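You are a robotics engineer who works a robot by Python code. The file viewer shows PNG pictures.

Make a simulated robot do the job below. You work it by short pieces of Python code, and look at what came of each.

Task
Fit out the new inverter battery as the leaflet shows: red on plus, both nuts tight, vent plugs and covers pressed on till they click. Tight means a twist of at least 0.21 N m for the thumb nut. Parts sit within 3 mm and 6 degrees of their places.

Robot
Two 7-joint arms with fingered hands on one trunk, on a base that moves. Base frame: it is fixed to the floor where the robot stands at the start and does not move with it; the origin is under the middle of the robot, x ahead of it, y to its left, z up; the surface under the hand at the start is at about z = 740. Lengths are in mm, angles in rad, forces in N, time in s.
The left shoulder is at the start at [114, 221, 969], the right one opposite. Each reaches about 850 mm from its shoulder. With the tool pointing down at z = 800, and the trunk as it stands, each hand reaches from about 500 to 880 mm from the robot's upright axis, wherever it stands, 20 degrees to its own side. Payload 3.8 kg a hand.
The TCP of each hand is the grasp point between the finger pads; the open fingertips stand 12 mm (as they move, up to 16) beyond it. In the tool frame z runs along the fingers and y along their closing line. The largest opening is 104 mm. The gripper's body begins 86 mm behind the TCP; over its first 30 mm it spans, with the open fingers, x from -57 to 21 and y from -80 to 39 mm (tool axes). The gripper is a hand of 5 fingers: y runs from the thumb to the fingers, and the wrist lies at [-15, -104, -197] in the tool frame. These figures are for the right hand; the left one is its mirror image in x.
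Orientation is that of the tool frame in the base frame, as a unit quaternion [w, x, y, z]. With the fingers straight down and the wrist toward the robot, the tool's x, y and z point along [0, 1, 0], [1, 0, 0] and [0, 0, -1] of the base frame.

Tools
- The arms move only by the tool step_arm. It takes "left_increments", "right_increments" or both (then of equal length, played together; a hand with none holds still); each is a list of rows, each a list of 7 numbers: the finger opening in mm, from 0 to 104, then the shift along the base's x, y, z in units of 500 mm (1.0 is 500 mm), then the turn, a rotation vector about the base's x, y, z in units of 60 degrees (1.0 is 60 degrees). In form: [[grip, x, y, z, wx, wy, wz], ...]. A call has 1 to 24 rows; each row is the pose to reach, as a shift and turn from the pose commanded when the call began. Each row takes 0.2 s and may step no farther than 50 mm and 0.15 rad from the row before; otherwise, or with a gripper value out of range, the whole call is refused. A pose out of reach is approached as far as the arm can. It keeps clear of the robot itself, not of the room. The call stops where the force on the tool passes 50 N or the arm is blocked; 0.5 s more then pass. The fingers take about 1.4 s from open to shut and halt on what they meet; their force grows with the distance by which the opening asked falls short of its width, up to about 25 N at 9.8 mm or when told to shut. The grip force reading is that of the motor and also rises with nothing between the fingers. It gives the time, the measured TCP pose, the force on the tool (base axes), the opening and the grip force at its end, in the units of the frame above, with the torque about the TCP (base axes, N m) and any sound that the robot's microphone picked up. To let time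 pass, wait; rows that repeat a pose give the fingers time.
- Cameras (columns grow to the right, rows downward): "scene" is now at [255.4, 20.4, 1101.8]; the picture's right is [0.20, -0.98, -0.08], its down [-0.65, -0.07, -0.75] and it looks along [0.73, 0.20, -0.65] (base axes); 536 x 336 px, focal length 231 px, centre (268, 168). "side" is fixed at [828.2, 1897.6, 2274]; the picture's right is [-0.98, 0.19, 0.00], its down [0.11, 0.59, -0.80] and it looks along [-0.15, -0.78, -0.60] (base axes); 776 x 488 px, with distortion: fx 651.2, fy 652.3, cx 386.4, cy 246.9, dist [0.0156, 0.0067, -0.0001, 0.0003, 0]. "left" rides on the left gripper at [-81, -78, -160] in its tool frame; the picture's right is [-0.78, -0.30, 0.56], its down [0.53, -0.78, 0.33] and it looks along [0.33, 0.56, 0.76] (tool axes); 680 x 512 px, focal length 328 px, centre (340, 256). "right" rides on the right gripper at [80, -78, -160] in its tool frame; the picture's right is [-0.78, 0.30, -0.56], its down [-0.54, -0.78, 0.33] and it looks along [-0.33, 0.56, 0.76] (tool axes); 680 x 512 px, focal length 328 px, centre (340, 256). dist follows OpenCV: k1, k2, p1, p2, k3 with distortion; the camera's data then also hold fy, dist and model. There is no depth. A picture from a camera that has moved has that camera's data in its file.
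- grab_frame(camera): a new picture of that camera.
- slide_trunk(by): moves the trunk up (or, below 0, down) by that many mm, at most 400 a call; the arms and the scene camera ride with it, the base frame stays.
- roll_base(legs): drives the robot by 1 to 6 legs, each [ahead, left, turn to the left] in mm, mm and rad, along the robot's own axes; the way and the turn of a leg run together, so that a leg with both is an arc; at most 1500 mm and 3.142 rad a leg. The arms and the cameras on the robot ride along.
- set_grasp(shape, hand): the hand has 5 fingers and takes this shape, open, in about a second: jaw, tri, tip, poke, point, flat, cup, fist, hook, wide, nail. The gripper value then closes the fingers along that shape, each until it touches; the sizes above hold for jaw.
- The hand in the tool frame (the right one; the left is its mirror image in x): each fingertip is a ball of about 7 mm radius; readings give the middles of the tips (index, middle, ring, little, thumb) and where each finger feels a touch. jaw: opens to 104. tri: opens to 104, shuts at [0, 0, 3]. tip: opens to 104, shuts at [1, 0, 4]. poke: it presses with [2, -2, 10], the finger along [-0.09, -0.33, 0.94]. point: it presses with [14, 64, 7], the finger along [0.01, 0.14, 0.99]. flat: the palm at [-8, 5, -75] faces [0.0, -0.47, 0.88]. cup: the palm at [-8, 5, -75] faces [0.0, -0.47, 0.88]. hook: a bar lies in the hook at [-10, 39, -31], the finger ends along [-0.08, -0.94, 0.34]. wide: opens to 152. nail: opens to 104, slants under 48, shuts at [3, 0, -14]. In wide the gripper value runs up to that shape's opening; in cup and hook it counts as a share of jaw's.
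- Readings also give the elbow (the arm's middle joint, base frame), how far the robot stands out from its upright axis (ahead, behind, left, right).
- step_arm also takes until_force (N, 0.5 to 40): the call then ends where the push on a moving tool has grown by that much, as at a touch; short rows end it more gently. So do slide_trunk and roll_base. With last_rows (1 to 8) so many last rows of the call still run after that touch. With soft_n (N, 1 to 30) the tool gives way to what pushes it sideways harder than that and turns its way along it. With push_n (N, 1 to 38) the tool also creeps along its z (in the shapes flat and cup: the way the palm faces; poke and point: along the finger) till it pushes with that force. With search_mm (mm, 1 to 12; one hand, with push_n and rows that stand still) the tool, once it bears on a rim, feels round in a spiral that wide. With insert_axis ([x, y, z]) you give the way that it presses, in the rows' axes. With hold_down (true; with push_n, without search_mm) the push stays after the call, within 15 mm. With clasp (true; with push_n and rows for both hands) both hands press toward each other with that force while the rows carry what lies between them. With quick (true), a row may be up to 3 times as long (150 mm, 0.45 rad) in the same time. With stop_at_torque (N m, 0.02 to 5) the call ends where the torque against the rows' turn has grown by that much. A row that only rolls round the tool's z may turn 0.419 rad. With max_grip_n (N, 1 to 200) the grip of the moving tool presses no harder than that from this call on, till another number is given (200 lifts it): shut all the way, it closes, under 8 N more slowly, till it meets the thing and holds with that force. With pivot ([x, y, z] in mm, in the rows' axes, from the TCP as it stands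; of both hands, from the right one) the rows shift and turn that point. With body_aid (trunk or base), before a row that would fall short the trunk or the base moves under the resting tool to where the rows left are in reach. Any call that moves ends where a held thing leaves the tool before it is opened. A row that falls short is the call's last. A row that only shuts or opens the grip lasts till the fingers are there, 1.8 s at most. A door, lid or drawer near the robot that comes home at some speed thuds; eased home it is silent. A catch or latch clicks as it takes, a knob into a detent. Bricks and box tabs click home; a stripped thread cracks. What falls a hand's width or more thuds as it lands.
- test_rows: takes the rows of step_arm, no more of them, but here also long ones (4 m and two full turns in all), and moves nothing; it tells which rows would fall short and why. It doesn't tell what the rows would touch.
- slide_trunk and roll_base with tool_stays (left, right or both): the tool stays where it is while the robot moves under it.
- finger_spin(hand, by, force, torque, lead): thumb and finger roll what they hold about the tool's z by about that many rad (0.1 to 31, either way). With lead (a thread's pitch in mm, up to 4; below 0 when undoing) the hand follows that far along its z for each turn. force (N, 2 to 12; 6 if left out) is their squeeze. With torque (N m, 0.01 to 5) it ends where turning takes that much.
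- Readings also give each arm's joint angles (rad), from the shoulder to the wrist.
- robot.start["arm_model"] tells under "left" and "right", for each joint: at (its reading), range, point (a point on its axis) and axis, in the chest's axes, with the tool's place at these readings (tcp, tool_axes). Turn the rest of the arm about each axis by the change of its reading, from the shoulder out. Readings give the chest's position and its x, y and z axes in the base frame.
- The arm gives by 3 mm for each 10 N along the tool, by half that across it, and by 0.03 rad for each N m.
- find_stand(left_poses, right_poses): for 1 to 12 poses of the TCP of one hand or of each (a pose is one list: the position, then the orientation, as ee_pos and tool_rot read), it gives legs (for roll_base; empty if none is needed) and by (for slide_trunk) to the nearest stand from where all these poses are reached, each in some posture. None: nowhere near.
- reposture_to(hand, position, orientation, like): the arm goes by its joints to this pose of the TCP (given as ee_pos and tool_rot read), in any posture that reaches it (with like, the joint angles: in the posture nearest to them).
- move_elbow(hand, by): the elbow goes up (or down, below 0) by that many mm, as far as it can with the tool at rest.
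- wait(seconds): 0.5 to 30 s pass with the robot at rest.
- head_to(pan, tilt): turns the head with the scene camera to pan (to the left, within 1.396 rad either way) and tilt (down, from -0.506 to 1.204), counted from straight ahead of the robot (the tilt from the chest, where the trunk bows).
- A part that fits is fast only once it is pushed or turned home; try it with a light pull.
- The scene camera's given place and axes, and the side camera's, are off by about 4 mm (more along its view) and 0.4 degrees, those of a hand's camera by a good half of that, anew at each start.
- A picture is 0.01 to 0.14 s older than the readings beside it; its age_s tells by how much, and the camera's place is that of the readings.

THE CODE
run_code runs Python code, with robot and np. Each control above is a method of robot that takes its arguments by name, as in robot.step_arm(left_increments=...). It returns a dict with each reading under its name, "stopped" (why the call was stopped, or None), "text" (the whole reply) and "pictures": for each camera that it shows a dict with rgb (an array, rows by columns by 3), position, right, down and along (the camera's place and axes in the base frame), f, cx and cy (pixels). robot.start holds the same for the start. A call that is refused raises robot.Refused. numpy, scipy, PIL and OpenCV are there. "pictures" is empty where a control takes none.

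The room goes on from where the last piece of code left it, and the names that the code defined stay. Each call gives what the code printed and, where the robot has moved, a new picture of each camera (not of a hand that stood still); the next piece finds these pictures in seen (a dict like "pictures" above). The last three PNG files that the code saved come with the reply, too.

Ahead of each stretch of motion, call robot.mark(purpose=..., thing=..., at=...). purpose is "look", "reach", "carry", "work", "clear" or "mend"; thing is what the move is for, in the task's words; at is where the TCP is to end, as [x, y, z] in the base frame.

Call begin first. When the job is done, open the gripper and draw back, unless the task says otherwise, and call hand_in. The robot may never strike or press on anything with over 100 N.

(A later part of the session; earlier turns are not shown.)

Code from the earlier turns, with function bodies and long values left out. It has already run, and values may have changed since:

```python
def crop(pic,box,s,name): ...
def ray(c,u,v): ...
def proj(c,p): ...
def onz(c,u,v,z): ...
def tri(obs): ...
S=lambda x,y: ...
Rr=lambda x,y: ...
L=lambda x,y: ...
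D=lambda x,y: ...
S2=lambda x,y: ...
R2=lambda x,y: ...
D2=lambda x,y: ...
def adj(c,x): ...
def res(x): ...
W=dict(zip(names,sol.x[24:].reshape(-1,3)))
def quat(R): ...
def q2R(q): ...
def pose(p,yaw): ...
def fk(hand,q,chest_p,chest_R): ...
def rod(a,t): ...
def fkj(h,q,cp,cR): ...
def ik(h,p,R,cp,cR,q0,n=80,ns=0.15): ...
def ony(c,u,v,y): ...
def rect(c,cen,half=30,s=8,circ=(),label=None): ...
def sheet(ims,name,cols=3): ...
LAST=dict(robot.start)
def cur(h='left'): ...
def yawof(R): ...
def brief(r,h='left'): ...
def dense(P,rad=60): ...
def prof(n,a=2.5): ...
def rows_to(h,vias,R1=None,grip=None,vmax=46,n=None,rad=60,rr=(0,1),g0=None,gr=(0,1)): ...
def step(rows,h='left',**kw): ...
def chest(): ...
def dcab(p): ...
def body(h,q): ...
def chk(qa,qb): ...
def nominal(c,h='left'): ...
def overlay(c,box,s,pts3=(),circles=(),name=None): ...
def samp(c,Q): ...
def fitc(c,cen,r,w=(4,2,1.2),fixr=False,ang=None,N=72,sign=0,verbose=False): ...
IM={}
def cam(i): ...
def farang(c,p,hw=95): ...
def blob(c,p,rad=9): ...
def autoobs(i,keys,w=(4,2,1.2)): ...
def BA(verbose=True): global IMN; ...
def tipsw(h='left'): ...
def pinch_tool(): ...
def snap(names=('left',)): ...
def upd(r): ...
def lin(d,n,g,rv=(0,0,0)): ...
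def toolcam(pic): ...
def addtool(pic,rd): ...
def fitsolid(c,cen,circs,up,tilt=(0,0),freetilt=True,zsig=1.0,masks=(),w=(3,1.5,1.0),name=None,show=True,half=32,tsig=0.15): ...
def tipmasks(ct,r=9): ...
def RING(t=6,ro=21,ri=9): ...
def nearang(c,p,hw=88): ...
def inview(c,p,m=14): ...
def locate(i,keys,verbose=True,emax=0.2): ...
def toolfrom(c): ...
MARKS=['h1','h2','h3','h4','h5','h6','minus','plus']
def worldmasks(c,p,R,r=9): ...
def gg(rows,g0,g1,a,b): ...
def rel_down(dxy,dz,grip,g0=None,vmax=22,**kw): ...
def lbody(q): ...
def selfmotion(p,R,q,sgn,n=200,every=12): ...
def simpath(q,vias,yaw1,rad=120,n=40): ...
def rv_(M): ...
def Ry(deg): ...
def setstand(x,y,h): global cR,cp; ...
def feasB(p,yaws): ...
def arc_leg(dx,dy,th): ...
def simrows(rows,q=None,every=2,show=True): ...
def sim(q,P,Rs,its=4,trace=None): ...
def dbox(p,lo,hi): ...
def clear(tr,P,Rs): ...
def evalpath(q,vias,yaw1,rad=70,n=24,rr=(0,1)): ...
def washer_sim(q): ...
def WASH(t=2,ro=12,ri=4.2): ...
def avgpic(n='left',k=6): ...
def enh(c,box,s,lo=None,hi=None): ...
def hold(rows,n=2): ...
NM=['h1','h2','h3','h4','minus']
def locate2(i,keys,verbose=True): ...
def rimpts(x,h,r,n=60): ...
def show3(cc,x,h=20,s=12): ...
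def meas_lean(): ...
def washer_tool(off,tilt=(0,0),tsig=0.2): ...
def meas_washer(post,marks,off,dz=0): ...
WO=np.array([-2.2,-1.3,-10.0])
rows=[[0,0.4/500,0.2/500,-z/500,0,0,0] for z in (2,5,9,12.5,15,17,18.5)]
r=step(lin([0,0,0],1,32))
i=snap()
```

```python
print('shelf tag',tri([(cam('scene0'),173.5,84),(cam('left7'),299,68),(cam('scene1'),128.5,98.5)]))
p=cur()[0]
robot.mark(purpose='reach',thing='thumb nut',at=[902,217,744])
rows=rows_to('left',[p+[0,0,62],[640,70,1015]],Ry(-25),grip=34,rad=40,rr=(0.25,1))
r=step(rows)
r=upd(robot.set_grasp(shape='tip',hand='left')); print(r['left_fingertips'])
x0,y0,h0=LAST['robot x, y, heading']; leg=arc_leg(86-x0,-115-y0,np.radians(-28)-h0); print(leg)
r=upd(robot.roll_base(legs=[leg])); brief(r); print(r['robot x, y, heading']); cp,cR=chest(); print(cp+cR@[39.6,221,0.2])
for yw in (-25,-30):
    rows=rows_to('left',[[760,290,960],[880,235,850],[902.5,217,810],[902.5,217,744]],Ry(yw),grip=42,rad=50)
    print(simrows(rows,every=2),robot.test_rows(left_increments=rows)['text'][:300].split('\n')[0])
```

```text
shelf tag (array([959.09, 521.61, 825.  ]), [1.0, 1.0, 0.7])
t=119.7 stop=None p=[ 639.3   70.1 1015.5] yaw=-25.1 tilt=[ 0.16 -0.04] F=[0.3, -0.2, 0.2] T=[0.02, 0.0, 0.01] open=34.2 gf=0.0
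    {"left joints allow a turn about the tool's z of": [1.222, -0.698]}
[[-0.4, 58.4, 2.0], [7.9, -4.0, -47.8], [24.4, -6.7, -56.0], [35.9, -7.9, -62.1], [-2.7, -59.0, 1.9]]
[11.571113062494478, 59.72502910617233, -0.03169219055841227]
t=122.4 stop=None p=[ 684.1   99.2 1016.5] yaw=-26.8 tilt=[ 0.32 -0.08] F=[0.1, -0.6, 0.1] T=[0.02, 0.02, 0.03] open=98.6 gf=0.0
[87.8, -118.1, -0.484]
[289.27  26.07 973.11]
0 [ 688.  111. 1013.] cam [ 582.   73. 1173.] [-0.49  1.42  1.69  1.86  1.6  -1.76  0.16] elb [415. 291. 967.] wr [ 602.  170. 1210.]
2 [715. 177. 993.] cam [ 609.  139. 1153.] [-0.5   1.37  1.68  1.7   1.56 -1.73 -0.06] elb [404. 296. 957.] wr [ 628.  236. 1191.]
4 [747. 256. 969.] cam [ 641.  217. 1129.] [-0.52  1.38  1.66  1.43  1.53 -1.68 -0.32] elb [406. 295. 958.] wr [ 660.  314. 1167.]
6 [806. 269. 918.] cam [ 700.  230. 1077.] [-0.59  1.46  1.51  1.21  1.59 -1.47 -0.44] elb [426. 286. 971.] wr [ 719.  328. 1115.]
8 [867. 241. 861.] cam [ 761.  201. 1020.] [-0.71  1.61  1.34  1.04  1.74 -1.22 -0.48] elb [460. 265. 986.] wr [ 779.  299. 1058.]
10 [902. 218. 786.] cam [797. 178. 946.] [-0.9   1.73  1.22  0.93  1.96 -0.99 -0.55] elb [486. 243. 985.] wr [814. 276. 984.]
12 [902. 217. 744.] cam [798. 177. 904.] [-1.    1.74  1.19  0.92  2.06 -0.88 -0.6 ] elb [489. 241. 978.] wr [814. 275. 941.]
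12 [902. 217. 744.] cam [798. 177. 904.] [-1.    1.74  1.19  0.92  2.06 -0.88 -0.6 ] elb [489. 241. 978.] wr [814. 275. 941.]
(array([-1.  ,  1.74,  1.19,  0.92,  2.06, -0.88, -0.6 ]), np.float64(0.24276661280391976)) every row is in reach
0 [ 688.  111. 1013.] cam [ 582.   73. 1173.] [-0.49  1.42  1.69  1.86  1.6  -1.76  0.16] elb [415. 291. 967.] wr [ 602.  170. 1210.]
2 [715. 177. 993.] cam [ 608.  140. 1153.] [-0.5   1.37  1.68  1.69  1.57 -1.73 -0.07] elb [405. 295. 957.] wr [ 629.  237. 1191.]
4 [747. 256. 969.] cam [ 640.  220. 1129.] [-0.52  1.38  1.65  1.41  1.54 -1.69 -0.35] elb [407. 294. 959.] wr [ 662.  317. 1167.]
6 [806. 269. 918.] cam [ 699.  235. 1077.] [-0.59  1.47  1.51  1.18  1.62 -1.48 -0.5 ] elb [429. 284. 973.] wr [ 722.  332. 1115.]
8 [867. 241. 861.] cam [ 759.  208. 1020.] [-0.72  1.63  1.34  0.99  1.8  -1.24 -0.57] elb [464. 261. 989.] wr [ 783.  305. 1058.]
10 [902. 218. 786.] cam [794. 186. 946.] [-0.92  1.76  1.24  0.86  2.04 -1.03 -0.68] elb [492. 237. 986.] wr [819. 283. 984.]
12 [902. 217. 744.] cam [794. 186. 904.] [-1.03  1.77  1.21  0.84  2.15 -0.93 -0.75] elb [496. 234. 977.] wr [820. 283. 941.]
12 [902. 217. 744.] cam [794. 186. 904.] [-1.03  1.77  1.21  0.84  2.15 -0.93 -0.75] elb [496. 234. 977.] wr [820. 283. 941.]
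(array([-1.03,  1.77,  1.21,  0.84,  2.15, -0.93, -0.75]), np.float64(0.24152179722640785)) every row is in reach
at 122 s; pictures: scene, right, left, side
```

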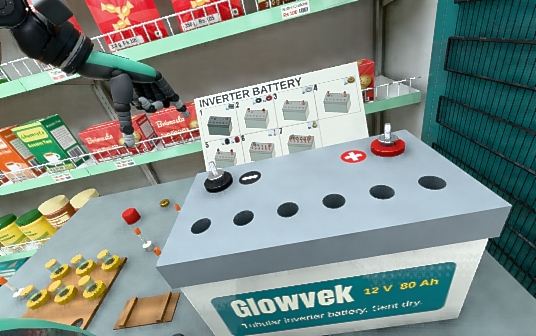

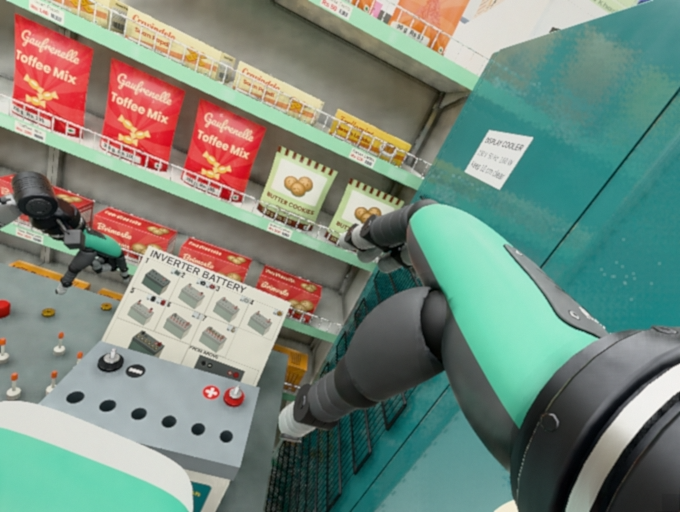

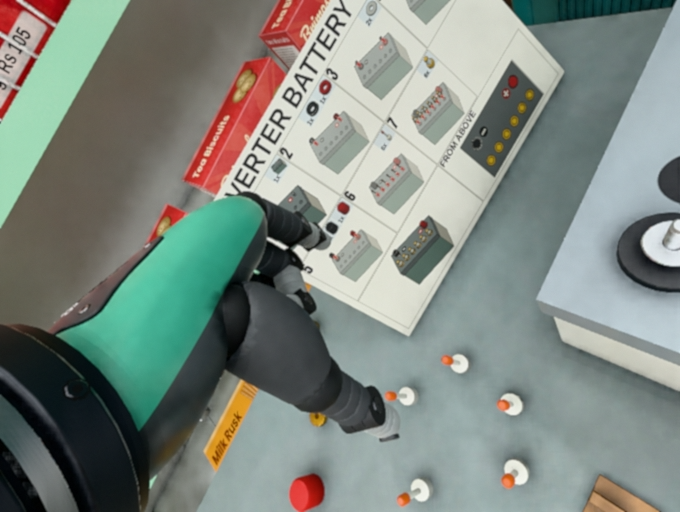

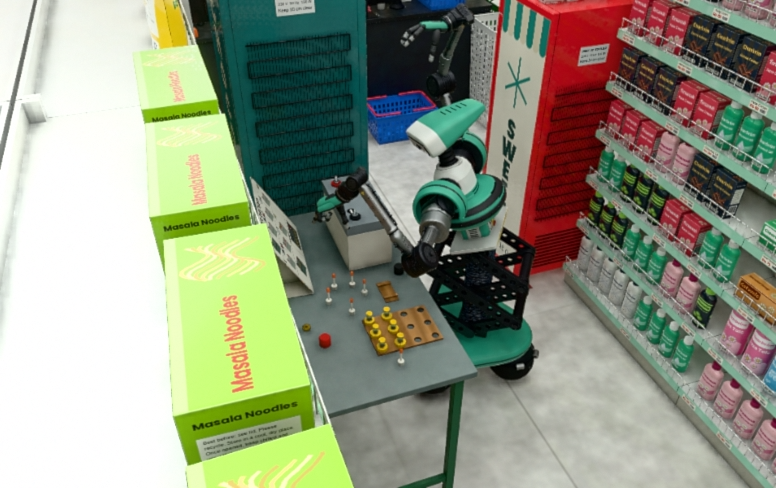

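```python
Rg=Ry(-30); tg=W['nutB']-Rg@[-1,0,0]
rows=rows_to('left',[[760,290,960],[880,235,850],[tg[0],tg[1],820],[tg[0],tg[1],778]],Rg,grip=42,g0=98,gr=(0,0.6),rad=50)
r=step(hold(rows,2)); print(r['left_joint angles'],r['left_elbow'],r['left_fingertips'])
i=snap(); c=cam(i); p,R=toolfrom(c)
def NUT(h=11.5,ro=13.7,ri=4.2): return [(0,ro,'far',88,0),(-h,ro,'near',88,0),(0,ri,'far',179,0)]
ims=[]
for h in (10,11,12):
    x,e,a=fitsolid(c,[W['nutB'][0],W['nutB'][1],740.2+h],NUT(h),[0,0,1],masks=worldmasks(c,p,R,8.5),zsig=0.05,freetilt=False,half=26); print(h,x[:3],round(e,2),R.T@(x[:3]-p)); ims.append(a)
sheet(ims,'a.png')
```

```text
t=125.4 stop=None p=[903.1 219.3 776.4] yaw=-30.0 tilt=[0. 0.] F=[0.1, -0.9, -0.5] T=[0.03, 0.0, 0.01] open=42.6 gf=0.1
    {'left_mean force': [0.31, -0.06, -0.27], 'right_mean force': [0.07, -0.49, -0.22], "left joints allow a turn about the tool's z of": [0.175, -2.094]}
[-0.904, 1.773, 1.148, 0.836, 2.108, -0.995, -0.719] [495.1, 231.9, 988.8] [[-0.3, 28.3, 3.9], [9.6, -4.4, -47.0], [24.7, -7.0, -55.0], [35.9, -7.9, -62.1], [0.6, -28.9, 2.9]]
10 [905.28 217.65 750.2 ] 0.25 [-0.69  2.13 25.95]
11 [904.76 217.59 751.19] 0.37 [-1.01  1.7  24.96]
12 [904.06 217.44 752.19] 0.42 [-1.49  1.17 23.96]
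at 125 s; pictures: scene, left, side, a.png
```

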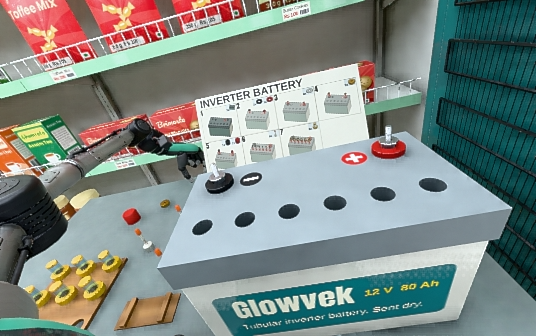

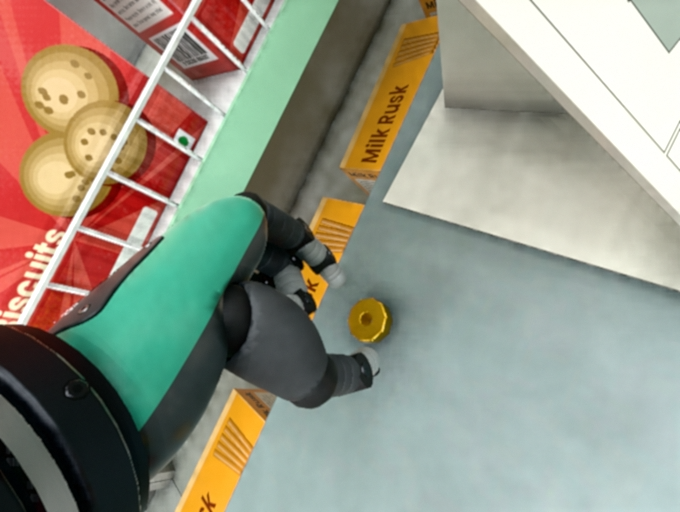

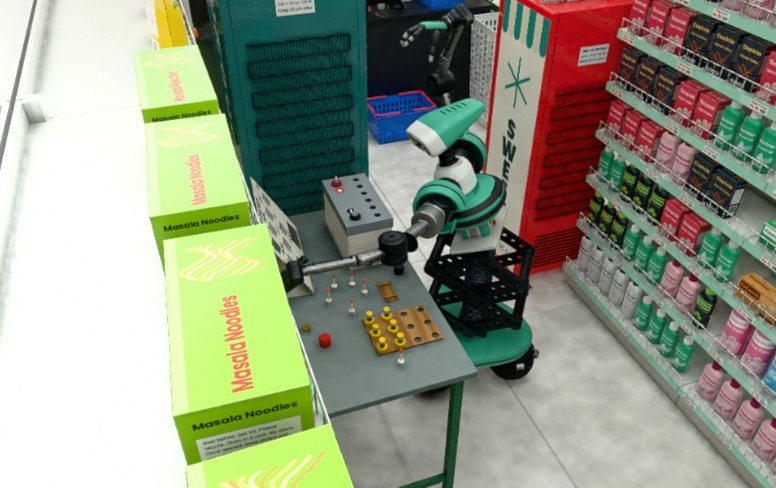

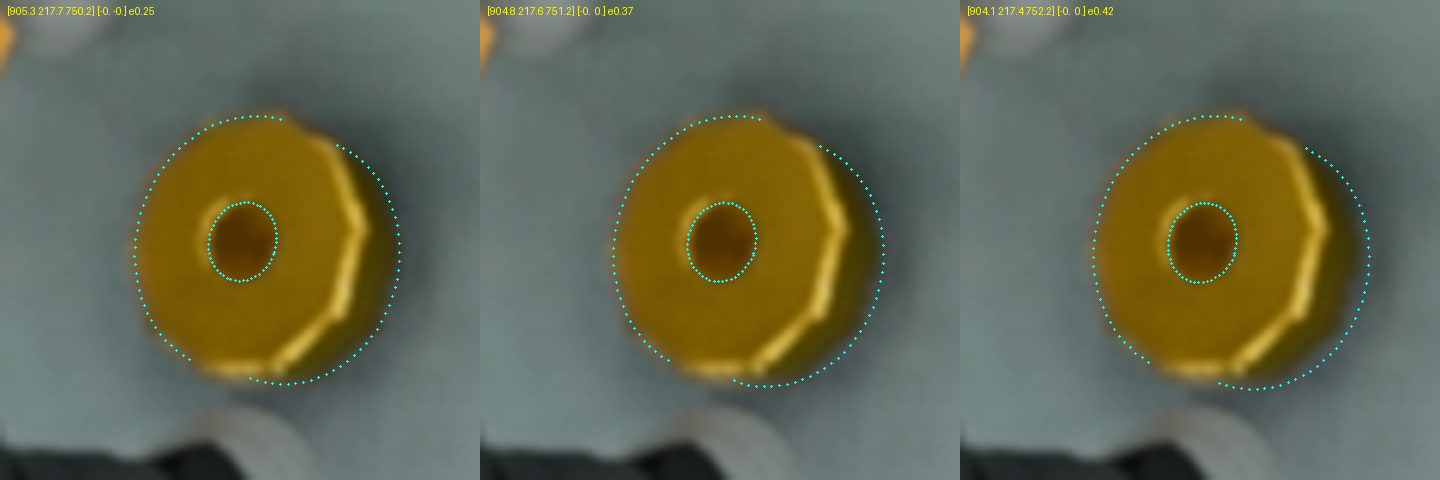

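```python
d=R@[-0.85+0.3,1.9+0.3,0]
r=rel_down(d[:2],754-776.3,42,vmax=10)
r=step(lin([0,0,-5],3,42),until_force=1.5)
r=step(lin([0,0,0],1,0),max_grip_n=8); print(r['left_fingertips']); zpick=cur()[0][2]
robot.mark(purpose='carry',thing='thumb nut',at=[622,-263,990])
r=step(lin([-3,2,26],3,0)); print(r['left_fingertips'])
i=snap(); ct=toolcam(IM[i][1])
x,e,a=fitsolid(ct,[-0.3,-0.3,zpick-750.4],NUT(10),[0,0,-1],masks=tipmasks(ct,8.5),zsig=0.05,half=26,tsig=0.08); print(x[:3],np.degrees(x[3:]),round(e,2)); a.save('a.png')
```

```text
t=126.4 stop=None p=[906.3 218.3 754.2] yaw=-30.0 tilt=[-0.06  0.1 ] F=[0.9, -0.6, -0.5] T=[0.05, 0.01, 0.03] open=42.6 gf=0.0
    {"left joints allow a turn about the tool's z of": [0.175, -2.094]}
t=127.6 stop=stopped in row 3 (left hand): the force on the tool changed by as much as was asked; the commanded pose now lies on the row's line, as far along as the tool got p=[906.  216.5 751.8] yaw=-30.0 tilt=[0.2  0.11] F=[-0.6, -0.3, 0.7] T=[0.02, 0.02, 0.0] open=42.8 gf=0.0
    {"left joints allow a turn about the tool's z of": [0.175, -2.094], 'stopped in row 3 (left hand)': "the force on the tool changed by as much as was asked; the commanded pose now lies on the row's line, as far along as the tool got"}
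t=128.6 stop=None p=[906.1 216.4 751.9] yaw=-30.0 tilt=[0.2  0.11] F=[-0.7, 0.3, 0.8] T=[0.0, -0.04, -0.01] open=27.4 gf=2.3
    {'left_mean force': [-0.17, 0.02, 0.17], 'left_touch': [[-1.9, 17.9, 6.7], None, None, None, [-2.3, -17.1, 6.1]], 'right_mean force': [-0.27, 0.06, 0.17], "left joints allow a turn about the tool's z of": [0.175, -2.094]}
[[-0.5, 20.9, 3.6], [9.6, -4.4, -47.0], [24.7, -7.0, -55.0], [35.9, -7.9, -62.1], [0.3, -21.1, 2.5]]
t=129.7 stop=None p=[903.3 218.6 777.7] yaw=-30.0 tilt=[0.2  0.11] F=[0.9, -0.1, -0.6] T=[-0.02, 0.02, 0.02] open=24.9 gf=7.8
    {'left_touch': [[0.3, 14.1, 3.9], None, None, None, [-2.1, -12.2, 3.1]], "left joints allow a turn about the tool's z of": [0.175, -2.094]}
[[0.1, 20.1, 4.6], [8.1, -4.3, -55.6], [25.9, -6.6, -63.6], [36.0, -7.3, -68.6], [0.6, -18.4, 2.9]]
[0.31 2.64 1.5 ] [ 2.45 -0.32] 0.27
at 130 s; pictures: scene, left, side, a.png
```

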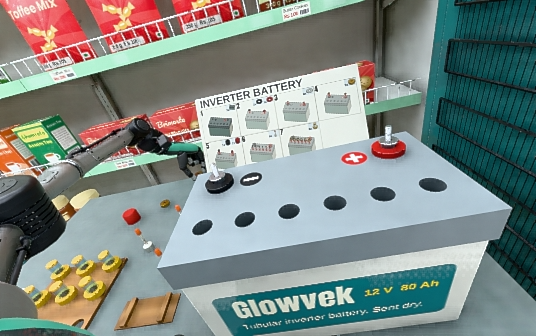

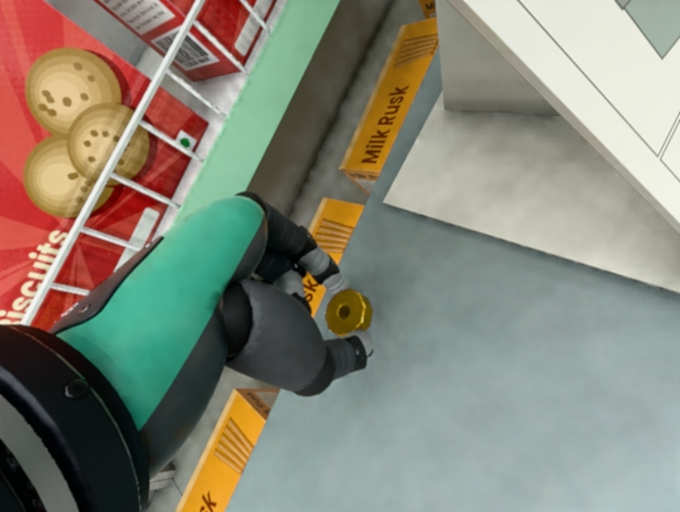

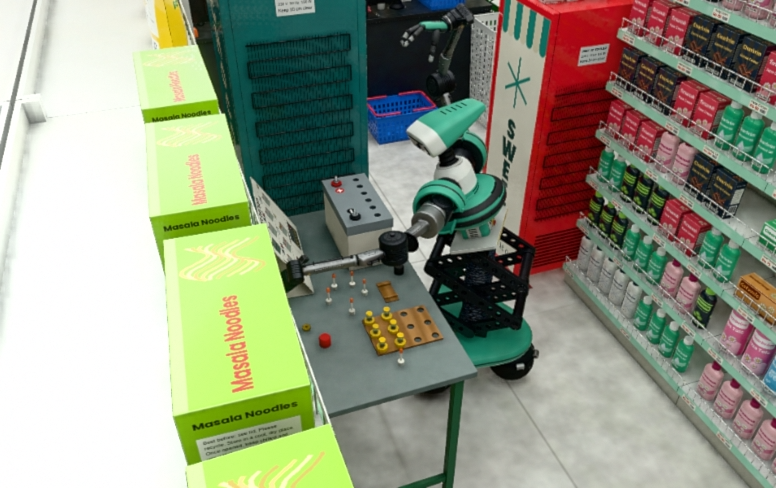

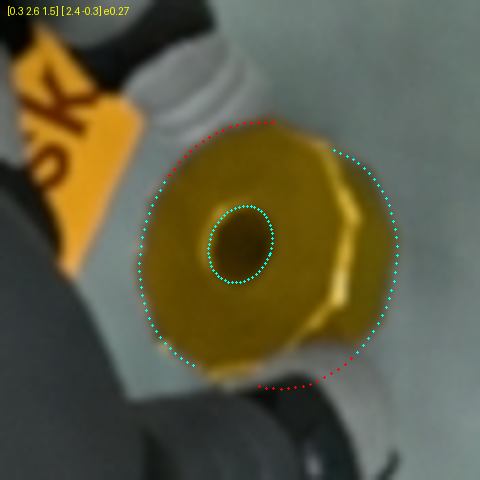

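```python
NO=np.array([-1.2,1.1,-1.2]); Rg=Ry(-45); tg=W['pbase']-Rg@[NO[0],NO[1],0]
p=cur()[0]
rows=rows_to('left',[[880,235,860],[740,240,1000],[650,0,1035],[tg[0],tg[1],1040],[tg[0],tg[1],1002]],Rg,grip=0,rad=50,rr=(0.2,0.9))
print(len(rows),simrows(rows,every=3),robot.test_rows(left_increments=rows)['text'][:300].split('\n')[0])
r=step(hold(rows,2)); print(r['left_joint angles'],r['left_elbow'])
def meas_nut(post,marks,off,h=10.5):
    i,j=snap(('left','scene'))
    cl=locate(i,marks,verbose=False); cs=locate(j,MARKS,verbose=False); p,R=toolfrom(cl); g=p+R@off
    x1,e1,a=fitsolid(cl,g,NUT(h),[0,0,1],masks=worldmasks(cl,p,R,8.5),zsig=0.05,half=24,w=(1.5,1,0.7),tsig=0.06)
    x2,e2,b=fitsolid(cs,x1[:3],[(0,13.7,'far',88,0),(-h,13.7,'near',88,0)],[0,0,1],masks=worldmasks(cs,p,R,7),zsig=1,half=30,w=(1.2,0.8,0.6),freetilt=False)
    m1=x1[:3]-[0,0,h/2];m2=x2[:3]-[0,0,h/2]; t,rs=tri([(cl,*proj(cl,m1)),(cs,*proj(cs,m2))]); t=t+[0,0,h/2]
    pb=W[post]; cc=[(pb+[0,0,38],3),(pb+[0,0,18],12)]; u=proj(cs,pb+[0,0,38]).astype(int)
    sheet([a,b,overlay(cl,(310,270,400,360),5.3,[],cc),overlay(cs,(u[0]-24,u[1]-24,u[0]+24,u[1]+24),10,[],cc)],'a.png',2)
    print('tcp',p,'nut',x1[:3],'tilt',np.degrees(x1[3:]),'tool',R.T@(x1[:3]-p),'d',(pb-x1[:3])[:2]); print('  stereo',t,rs,'tool',R.T@(t-p),'d',(pb-t)[:2]); return (pb-x1[:3])[:2],(pb-t)[:2],p
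if r['stopped'] is None: d1,d2,p=meas_nut('pbase',['h5','h6'],NO)
```

```text
0 [899. 221. 788.] cam [791. 189. 948.] [-0.85  1.75  1.14  0.86  2.06 -1.03 -0.69] elb [491. 239. 989.] wr [817. 286. 985.]
3 [843. 236. 893.] cam [ 736.  205. 1053.] [-0.51  1.57  1.27  1.11  1.71 -1.35 -0.51] elb [451. 271. 985.] wr [ 761.  301. 1091.]
6 [747. 231. 988.] cam [ 638.  205. 1148.] [-0.32  1.44  1.5   1.4   1.56 -1.75 -0.37] elb [423. 287. 965.] wr [ 668.  300. 1186.]
9 [ 691.  112. 1017.] cam [ 580.   93. 1177.] [-0.29  1.45  1.51  1.78  1.67 -1.78 -0.01] elb [424. 287. 967.] wr [ 616.  186. 1214.]
12 [ 648.  -16. 1033.] cam [ 537.  -28. 1193.] [-0.3   1.62  1.49  1.99  1.77 -1.68  0.32] elb [ 451.  268. 1007.] wr [ 579.   62. 1230.]
15 [ 633. -152. 1036.] cam [ 521. -157. 1196.] [-0.37  1.96  1.45  1.97  1.79 -1.49  0.57] elb [ 495.  210. 1074.] wr [ 568.  -69. 1233.]
18 [ 621. -261. 1013.] cam [ 509. -264. 1173.] [-0.45  2.26  1.42  1.89  1.73 -1.34  0.75] elb [ 523.  135. 1112.] wr [ 558. -177. 1210.]
19 [ 621. -262. 1000.] cam [ 509. -264. 1160.] [-0.46  2.25  1.4   1.92  1.71 -1.32  0.76] elb [ 525.  138. 1108.] wr [ 558. -177. 1197.]
20 (array([-0.46,  2.25,  1.4 ,  1.92,  1.71, -1.32,  0.76]), np.float64(0.0693793788140388)) every row is in reach
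t=134.2 stop=None p=[ 621.3 -264.  1002.3] yaw=-44.7 tilt=[-0.19  0.17] F=[-0.1, 0.9, -1.0] T=[0.01, 0.0, 0.05] open=26.1 gf=7.9
    {'left_mean force': [0.25, -0.35, -0.7], 'left_touch': [[0.9, 14.7, 3.4], None, None, None, [0.3, -13.0, 2.4]], 'right_mean force': [-0.02, 0.28, -0.07], "left joints allow a turn about the tool's z of": [1.745, -1.047]}
[-0.424, 2.258, 1.354, 1.918, 1.726, -1.293, 0.766] [520.0, 139.0, 1122.5]
tcp [ 621.08 -262.75 1003.13] nut [ 621.49 -263.58 1004.33] tilt [2.44 1.78] tool [-0.3   0.88 -1.2 ] d [0.86 0.27]
  stereo [ 623.28 -262.64 1002.56] [1.1, 1.1] tool [1.63 1.48 0.56] d [-0.93 -0.67]
at 134 s; pictures: scene, left, side, a.png
```

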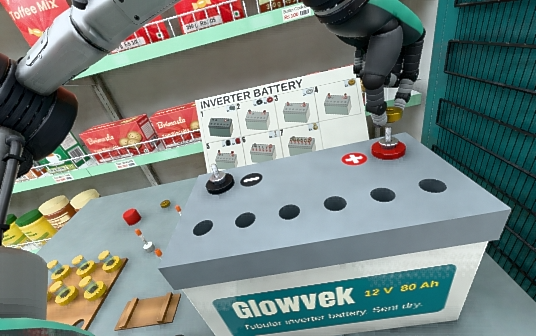

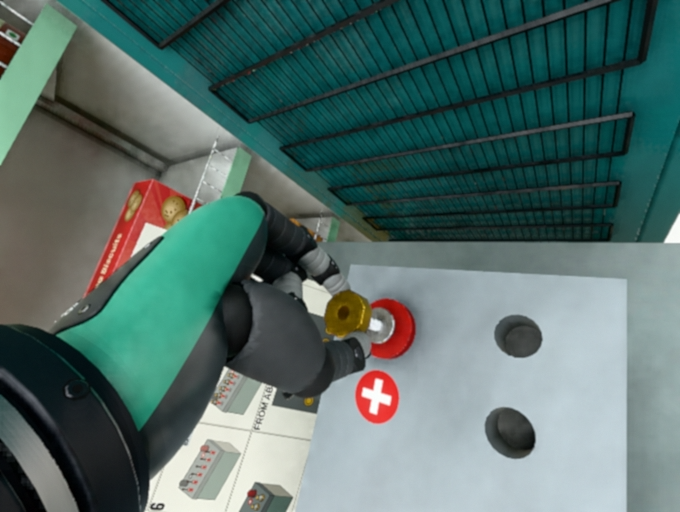

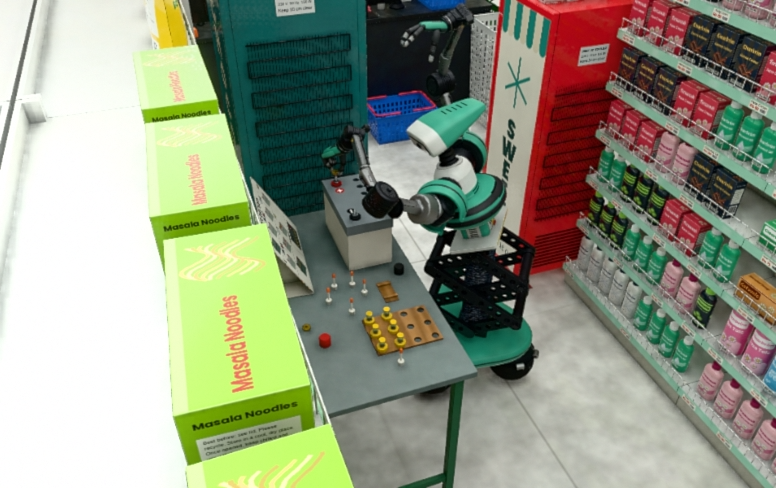

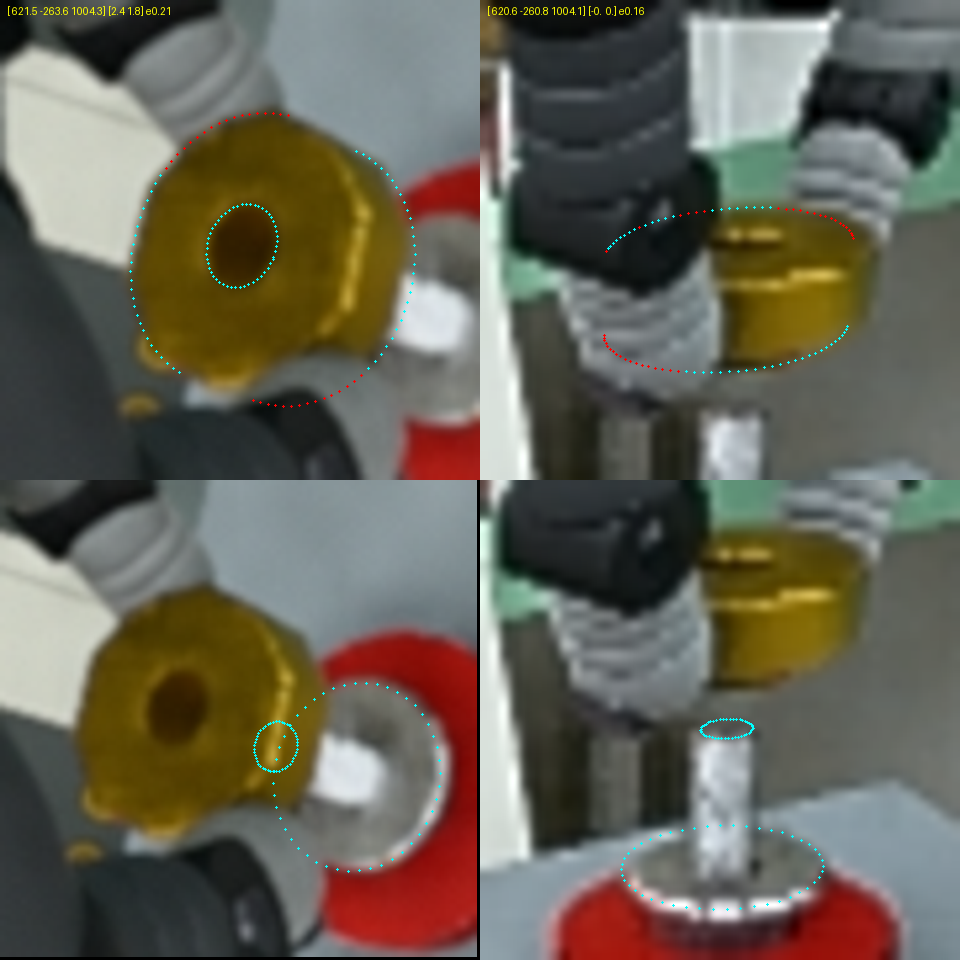

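```python
NO=np.array([-0.2,0.9,-1.1])
r=step(hold(lin([0.8,0.25,-10],3,0),2))
d1,d2,p=meas_nut('pbase',['h5','h6'],NO,10)
assert np.linalg.norm(d1)<2.5
rows=[[0,0.7*d1[0]/500,0.7*d1[1]/500,-z/500,0,0,0] for z in (1,2,3,4,5.5,7,9,11,13,15,18,21,24)]
r=step(rows,until_force=4)
d1,d2,p=meas_nut('pbase',['h5','h6'],NO,10)
```

```text
t=135.3 stop=None p=[ 621.7 -261.1  993.5] yaw=-44.8 tilt=[-0.26  0.02] F=[-0.4, -0.4, 0.4] T=[0.02, 0.01, 0.02] open=23.8 gf=7.9
    {'left_mean force': [-0.02, -0.25, -0.88], 'left_touch': [[1.2, 15.4, 4.4], None, None, None, [-1.3, -12.7, 2.9]], 'right_mean force': [-0.22, -0.08, 0.16], "left joints allow a turn about the tool's z of": [1.92, -1.047]}
tcp [ 621.92 -261.77  993.28] nut [ 622.1  -263.11  994.38] tilt [1.01 2.9 ] tool [-0.83  1.08 -1.09] d [ 0.25 -0.2 ]
  stereo [ 622.7  -262.78  993.81] [0.4, 0.4] tool [-0.17  1.26 -0.52] d [-0.35 -0.54]
t=138.2 stop=stopped in row 12 (left hand): the force on the tool changed by as much as was asked; the commanded pose now lies on the row's line, as far along as the tool got p=[ 622.2 -262.1  980. ] yaw=-44.8 tilt=[-0.26  0.02] F=[0.8, -3.4, 0.2] T=[-0.07, -0.05, -0.04] open=22.8 gf=8.3
    {'left_touch': [[1.1, 14.8, 4.9], None, None, None, [-0.7, -12.9, 3.2]], "left joints allow a turn about the tool's z of": [1.92, -1.047], 'stopped in row 12 (left hand)': "the force on the tool changed by as much as was asked; the commanded pose now lies on the row's line, as far along as the tool got"}
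tcp [ 621.97 -261.59  979.77] nut [ 621.54 -263.46  980.87] tilt [-3.39 -1.13] tool [-1.64  1.01 -1.09] d [0.81 0.15]
  stereo [ 622.34 -263.2   979.98] [0.3, 0.3] tool [-0.88  1.4  -0.2 ] d [ 0.01 -0.11]
at 138 s; pictures: scene, left, side, a.png
```

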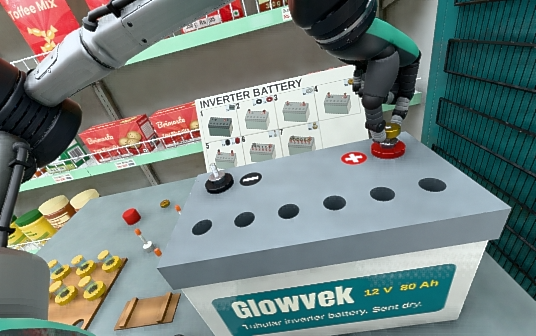

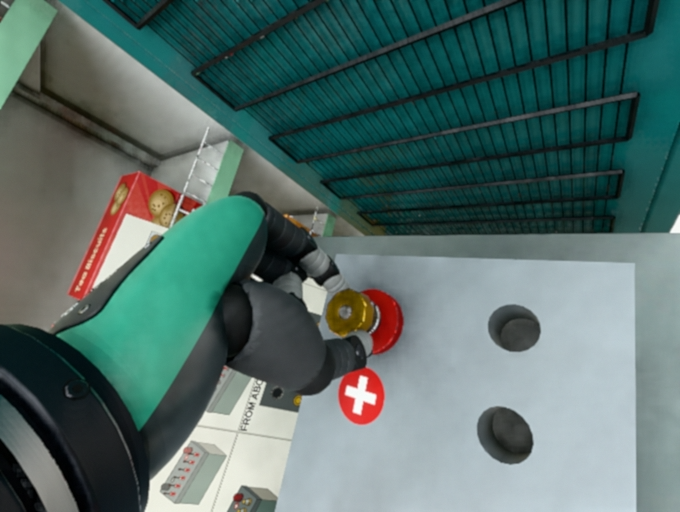

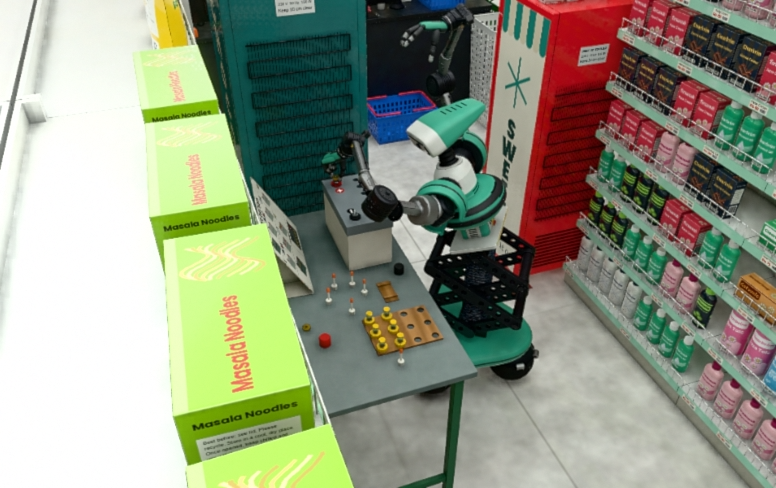

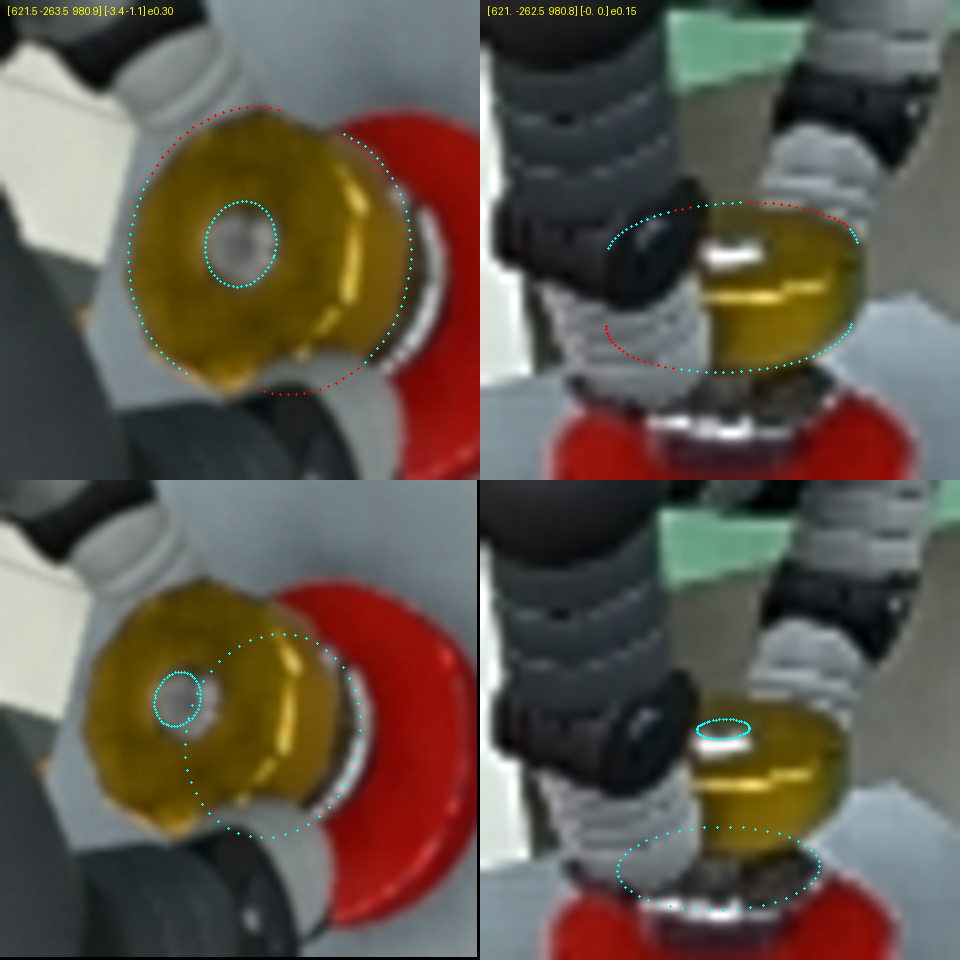

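```python
robot.mark(purpose='work',thing='thumb nut',at=[622,-263,972])
r=step(hold(lin([0.2,-0.9,0],1,0),5),push_n=3)
d1,d2,p=meas_nut('pbase',['h5','h6'],np.array([-0.9,1.3,-0.3]),10)
```

```text
t=139.6 stop=None p=[ 622.5 -262.5  979.5] yaw=-44.8 tilt=[-0.26  0.02] F=[-0.5, -1.4, 2.3] T=[-0.02, -0.05, 0.01] open=23.4 gf=7.7
    {'left_mean force': [0.09, -1.32, 2.55], 'left_touch': [[-0.7, 14.5, 4.8], None, None, None, [-0.7, -13.0, 3.4]], 'right_mean force': [0.14, 0.16, -0.37], "left joints allow a turn about the tool's z of": [1.92, -1.047]}
tcp [ 622.24 -262.02  979.19] nut [ 622.44 -263.45  979.5 ] tilt [-1.75 -1.42] tool [-0.88  1.14 -0.3 ] d [-0.08  0.13]
  stereo [ 622.47 -263.22  979.69] [0.3, 0.3] tool [-0.7   1.01 -0.5 ] d [-0.11 -0.09]
at 140 s; pictures: scene, side, a.png
```

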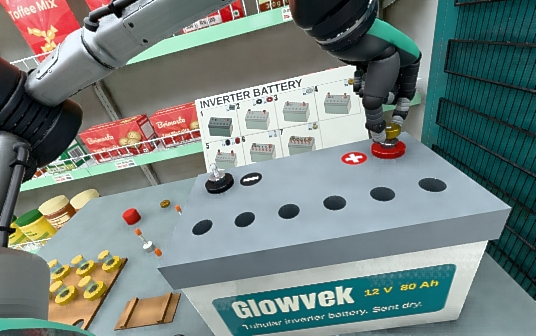

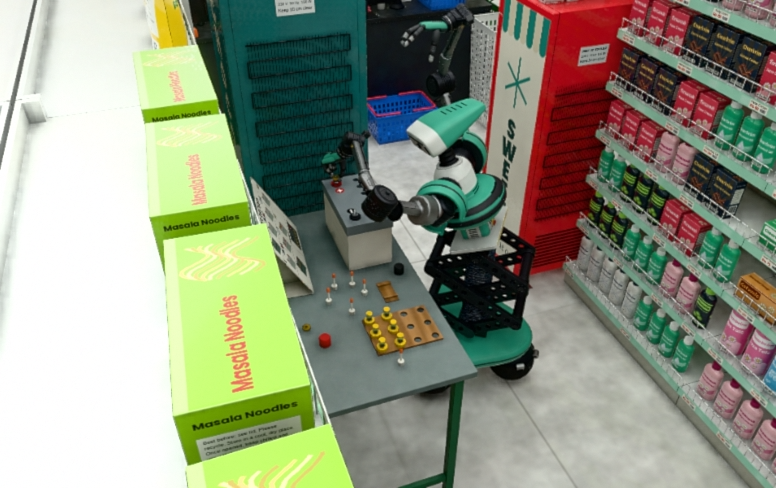

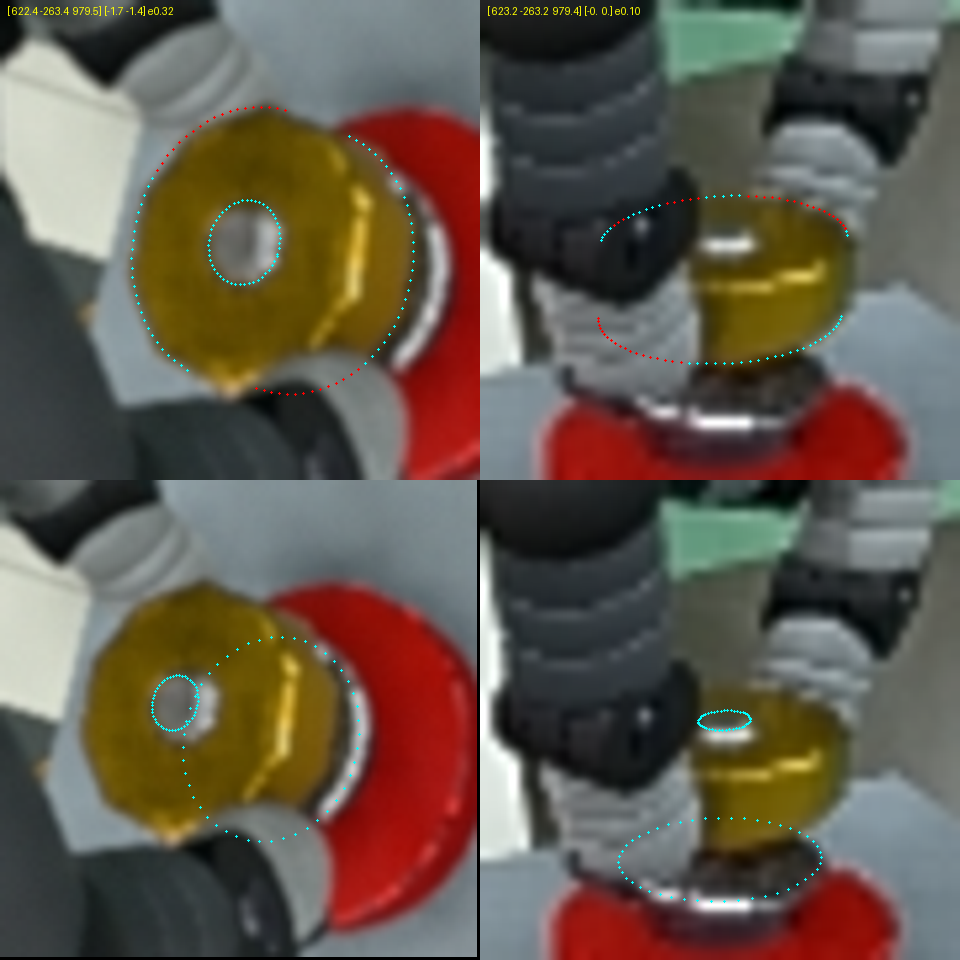

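```python
r=upd(robot.finger_spin(hand='left',by=6.3,force=6,torque=0.28,lead=1.25)); brief(r); print(r['text'][:300]); print(r['left_fingertips'])
def nut_on_post(post,marks,z0,h=10):
    i,j=snap(('left','scene')); cl=locate(i,marks,verbose=False); cs=locate(j,MARKS,verbose=False); p,R=toolfrom(cl); pb=W[post]
    x1,e1,a=fitsolid(cl,[pb[0],pb[1],z0],[(0,13.7,'far',88,0),(-h,13.7,'near',88,0)],[0,0,1],masks=worldmasks(cl,p,R,8.5),zsig=0.05,half=24,w=(2.5,1.5,1,0.7),freetilt=False)
    o,dv=ray(cl,*proj(cl,x1[:3])); t=((pb-o)[:2]@dv[:2])/(dv[:2]@dv[:2]); q=o+t*dv
    u=proj(cs,pb+[0,0,26]).astype(int); cc=[(np.array([pb[0],pb[1],q[2]]),13.7),(pb+[0,0,18],12,(255,0,255))]
    sheet([a,overlay(cl,(310,270,400,360),5.3),overlay(cs,(u[0]-24,u[1]-24,u[0]+24,u[1]+24),10,[],cc)],'a.png',3)
    print('tcp',p,'nut top on axis',q,'e',round(e1,2)); return q[2],p
zn,p=nut_on_post('pbase',['h5','h6'],978.3)
```

```text
t=162.1 stop=None p=[ 623.9 -263.2  977.4] yaw=-44.8 tilt=[-0.26  0.02] F=[-0.2, 0.2, -0.2] T=[0.01, 0.03, 0.02] open=32.9 gf=0.0
    {'fingers rolled': 6.266, 'strokes': 11}
time_s: 162.1
left_ee_pos: [623.9, -263.2, 977.4]
left_tool_rot: [0.002, 0.923, 0.384, -0.001]
left_contact_force: [-0.2, 0.2, -0.2]
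left_wrist_torque: [0.01, 0.03, 0.02]
left_opening: 32.9
left_grip_force: 0.0
left_shape: tip
left_fingertips: [[-0.8, 22.7, 3.5], [7.8, -3.1, -51.2], [25.1, -4.8, -60
[[-0.8, 22.7, 3.5], [7.8, -3.1, -51.2], [25.1, -4.8, -60.2], [35.6, -6.7, -66.0], [-0.2, -22.7, 3.2]]
tcp [ 622.92 -261.99  977.9 ] nut top on axis [ 622.35 -263.57  977.95] e 0.42
at 162 s; pictures: scene, left, side, a.png
```

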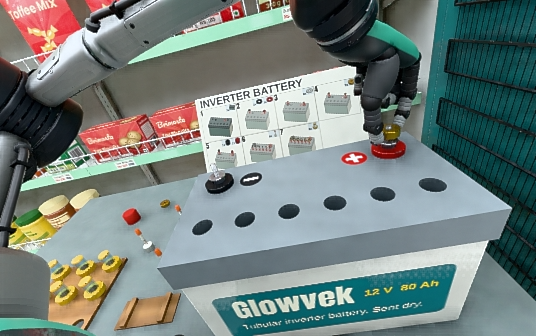

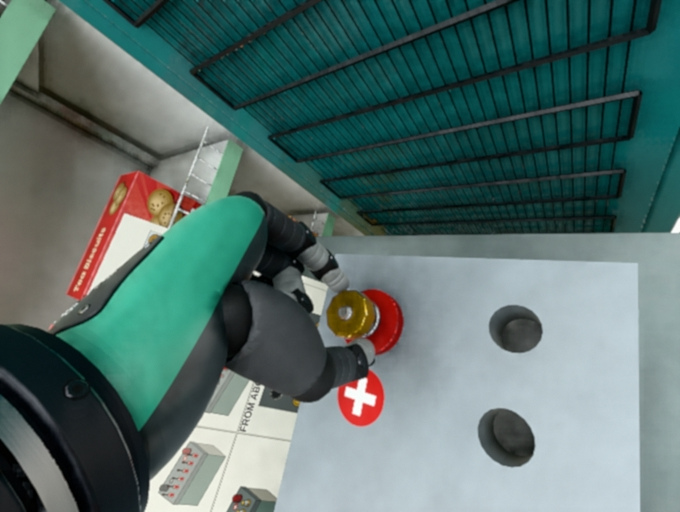

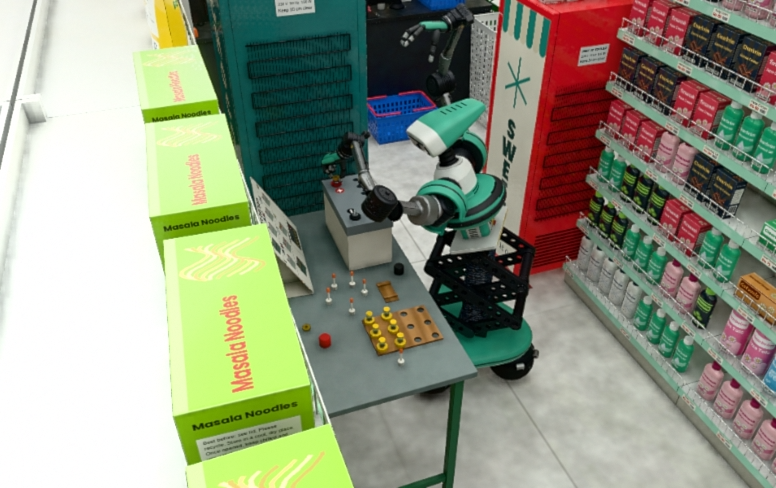

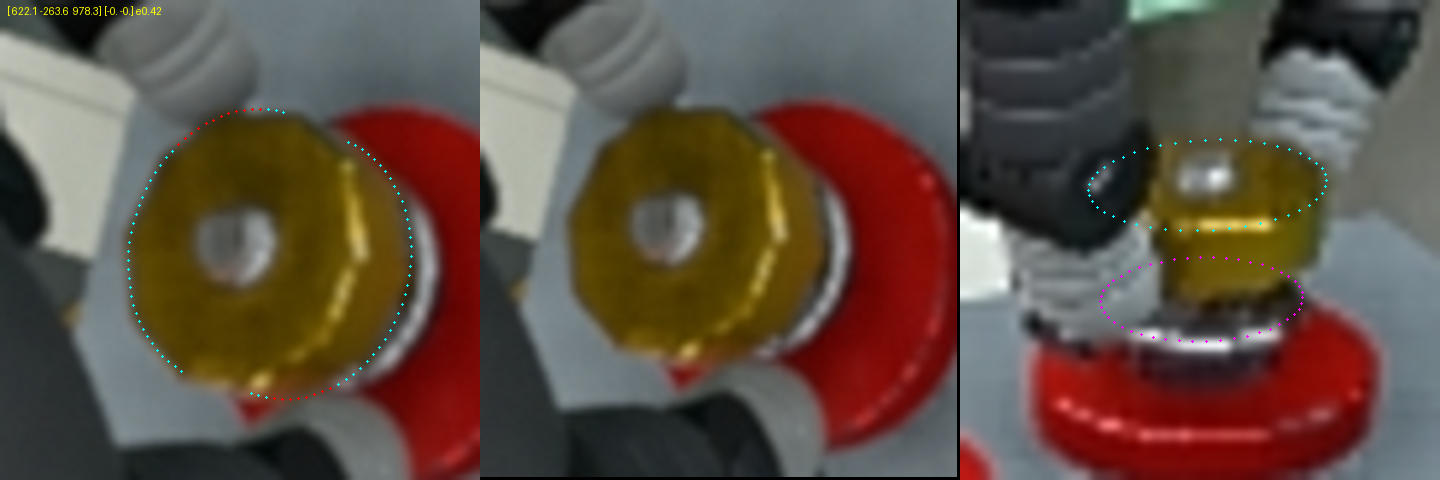

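```python
r=upd(robot.finger_spin(hand='left',by=31,force=6,torque=0.28,lead=1.25)); brief(r); print([l for l in r['text'].split('\n') if not l.startswith(('left_','right_'))][:6])
zn,p=nut_on_post('pbase',['h5','h6'],zn-r['fingers rolled']/6.283*1.25)
```

```text
t=256.4 stop=None p=[ 618.6 -258.7  976.6] yaw=-142.6 tilt=[-0.46  0.1 ] F=[1.2, 0.2, 0.2] T=[-0.01, 0.02, 0.04] open=30.3 gf=0.0
    {'left_mean force': [-1.23, 2.41, -0.01], 'left_touch': [[-1.9, 12.1, 3.4], None, None, None, [0.8, -13.9, 2.8]], 'right_mean force': [0.1, 0.02, 0.22], 'fingers rolled': 21.712, 'strokes': 32}
['time_s: 256.4', 'trunk travel left (down, up): [-80.0, 377.0]', 'robot x, y, heading: [87.8, -118.1, -0.484]', 'stands out: [652.0, 374.0, 458.0, 399.0]', 'chest position: [154.3, -151.5, 987.0]', 'chest axes: [[0.8232, -0.4362, -0.3635], [0.4681, 0.8837, -0.0001], [0.3212, -0.1701, 0.9316]]']
tcp [ 618.65 -259.33  976.32] nut top on axis [ 621.73 -263.25  974.6 ] e 0.28
at 256 s; pictures: scene, left, side, a.png
```

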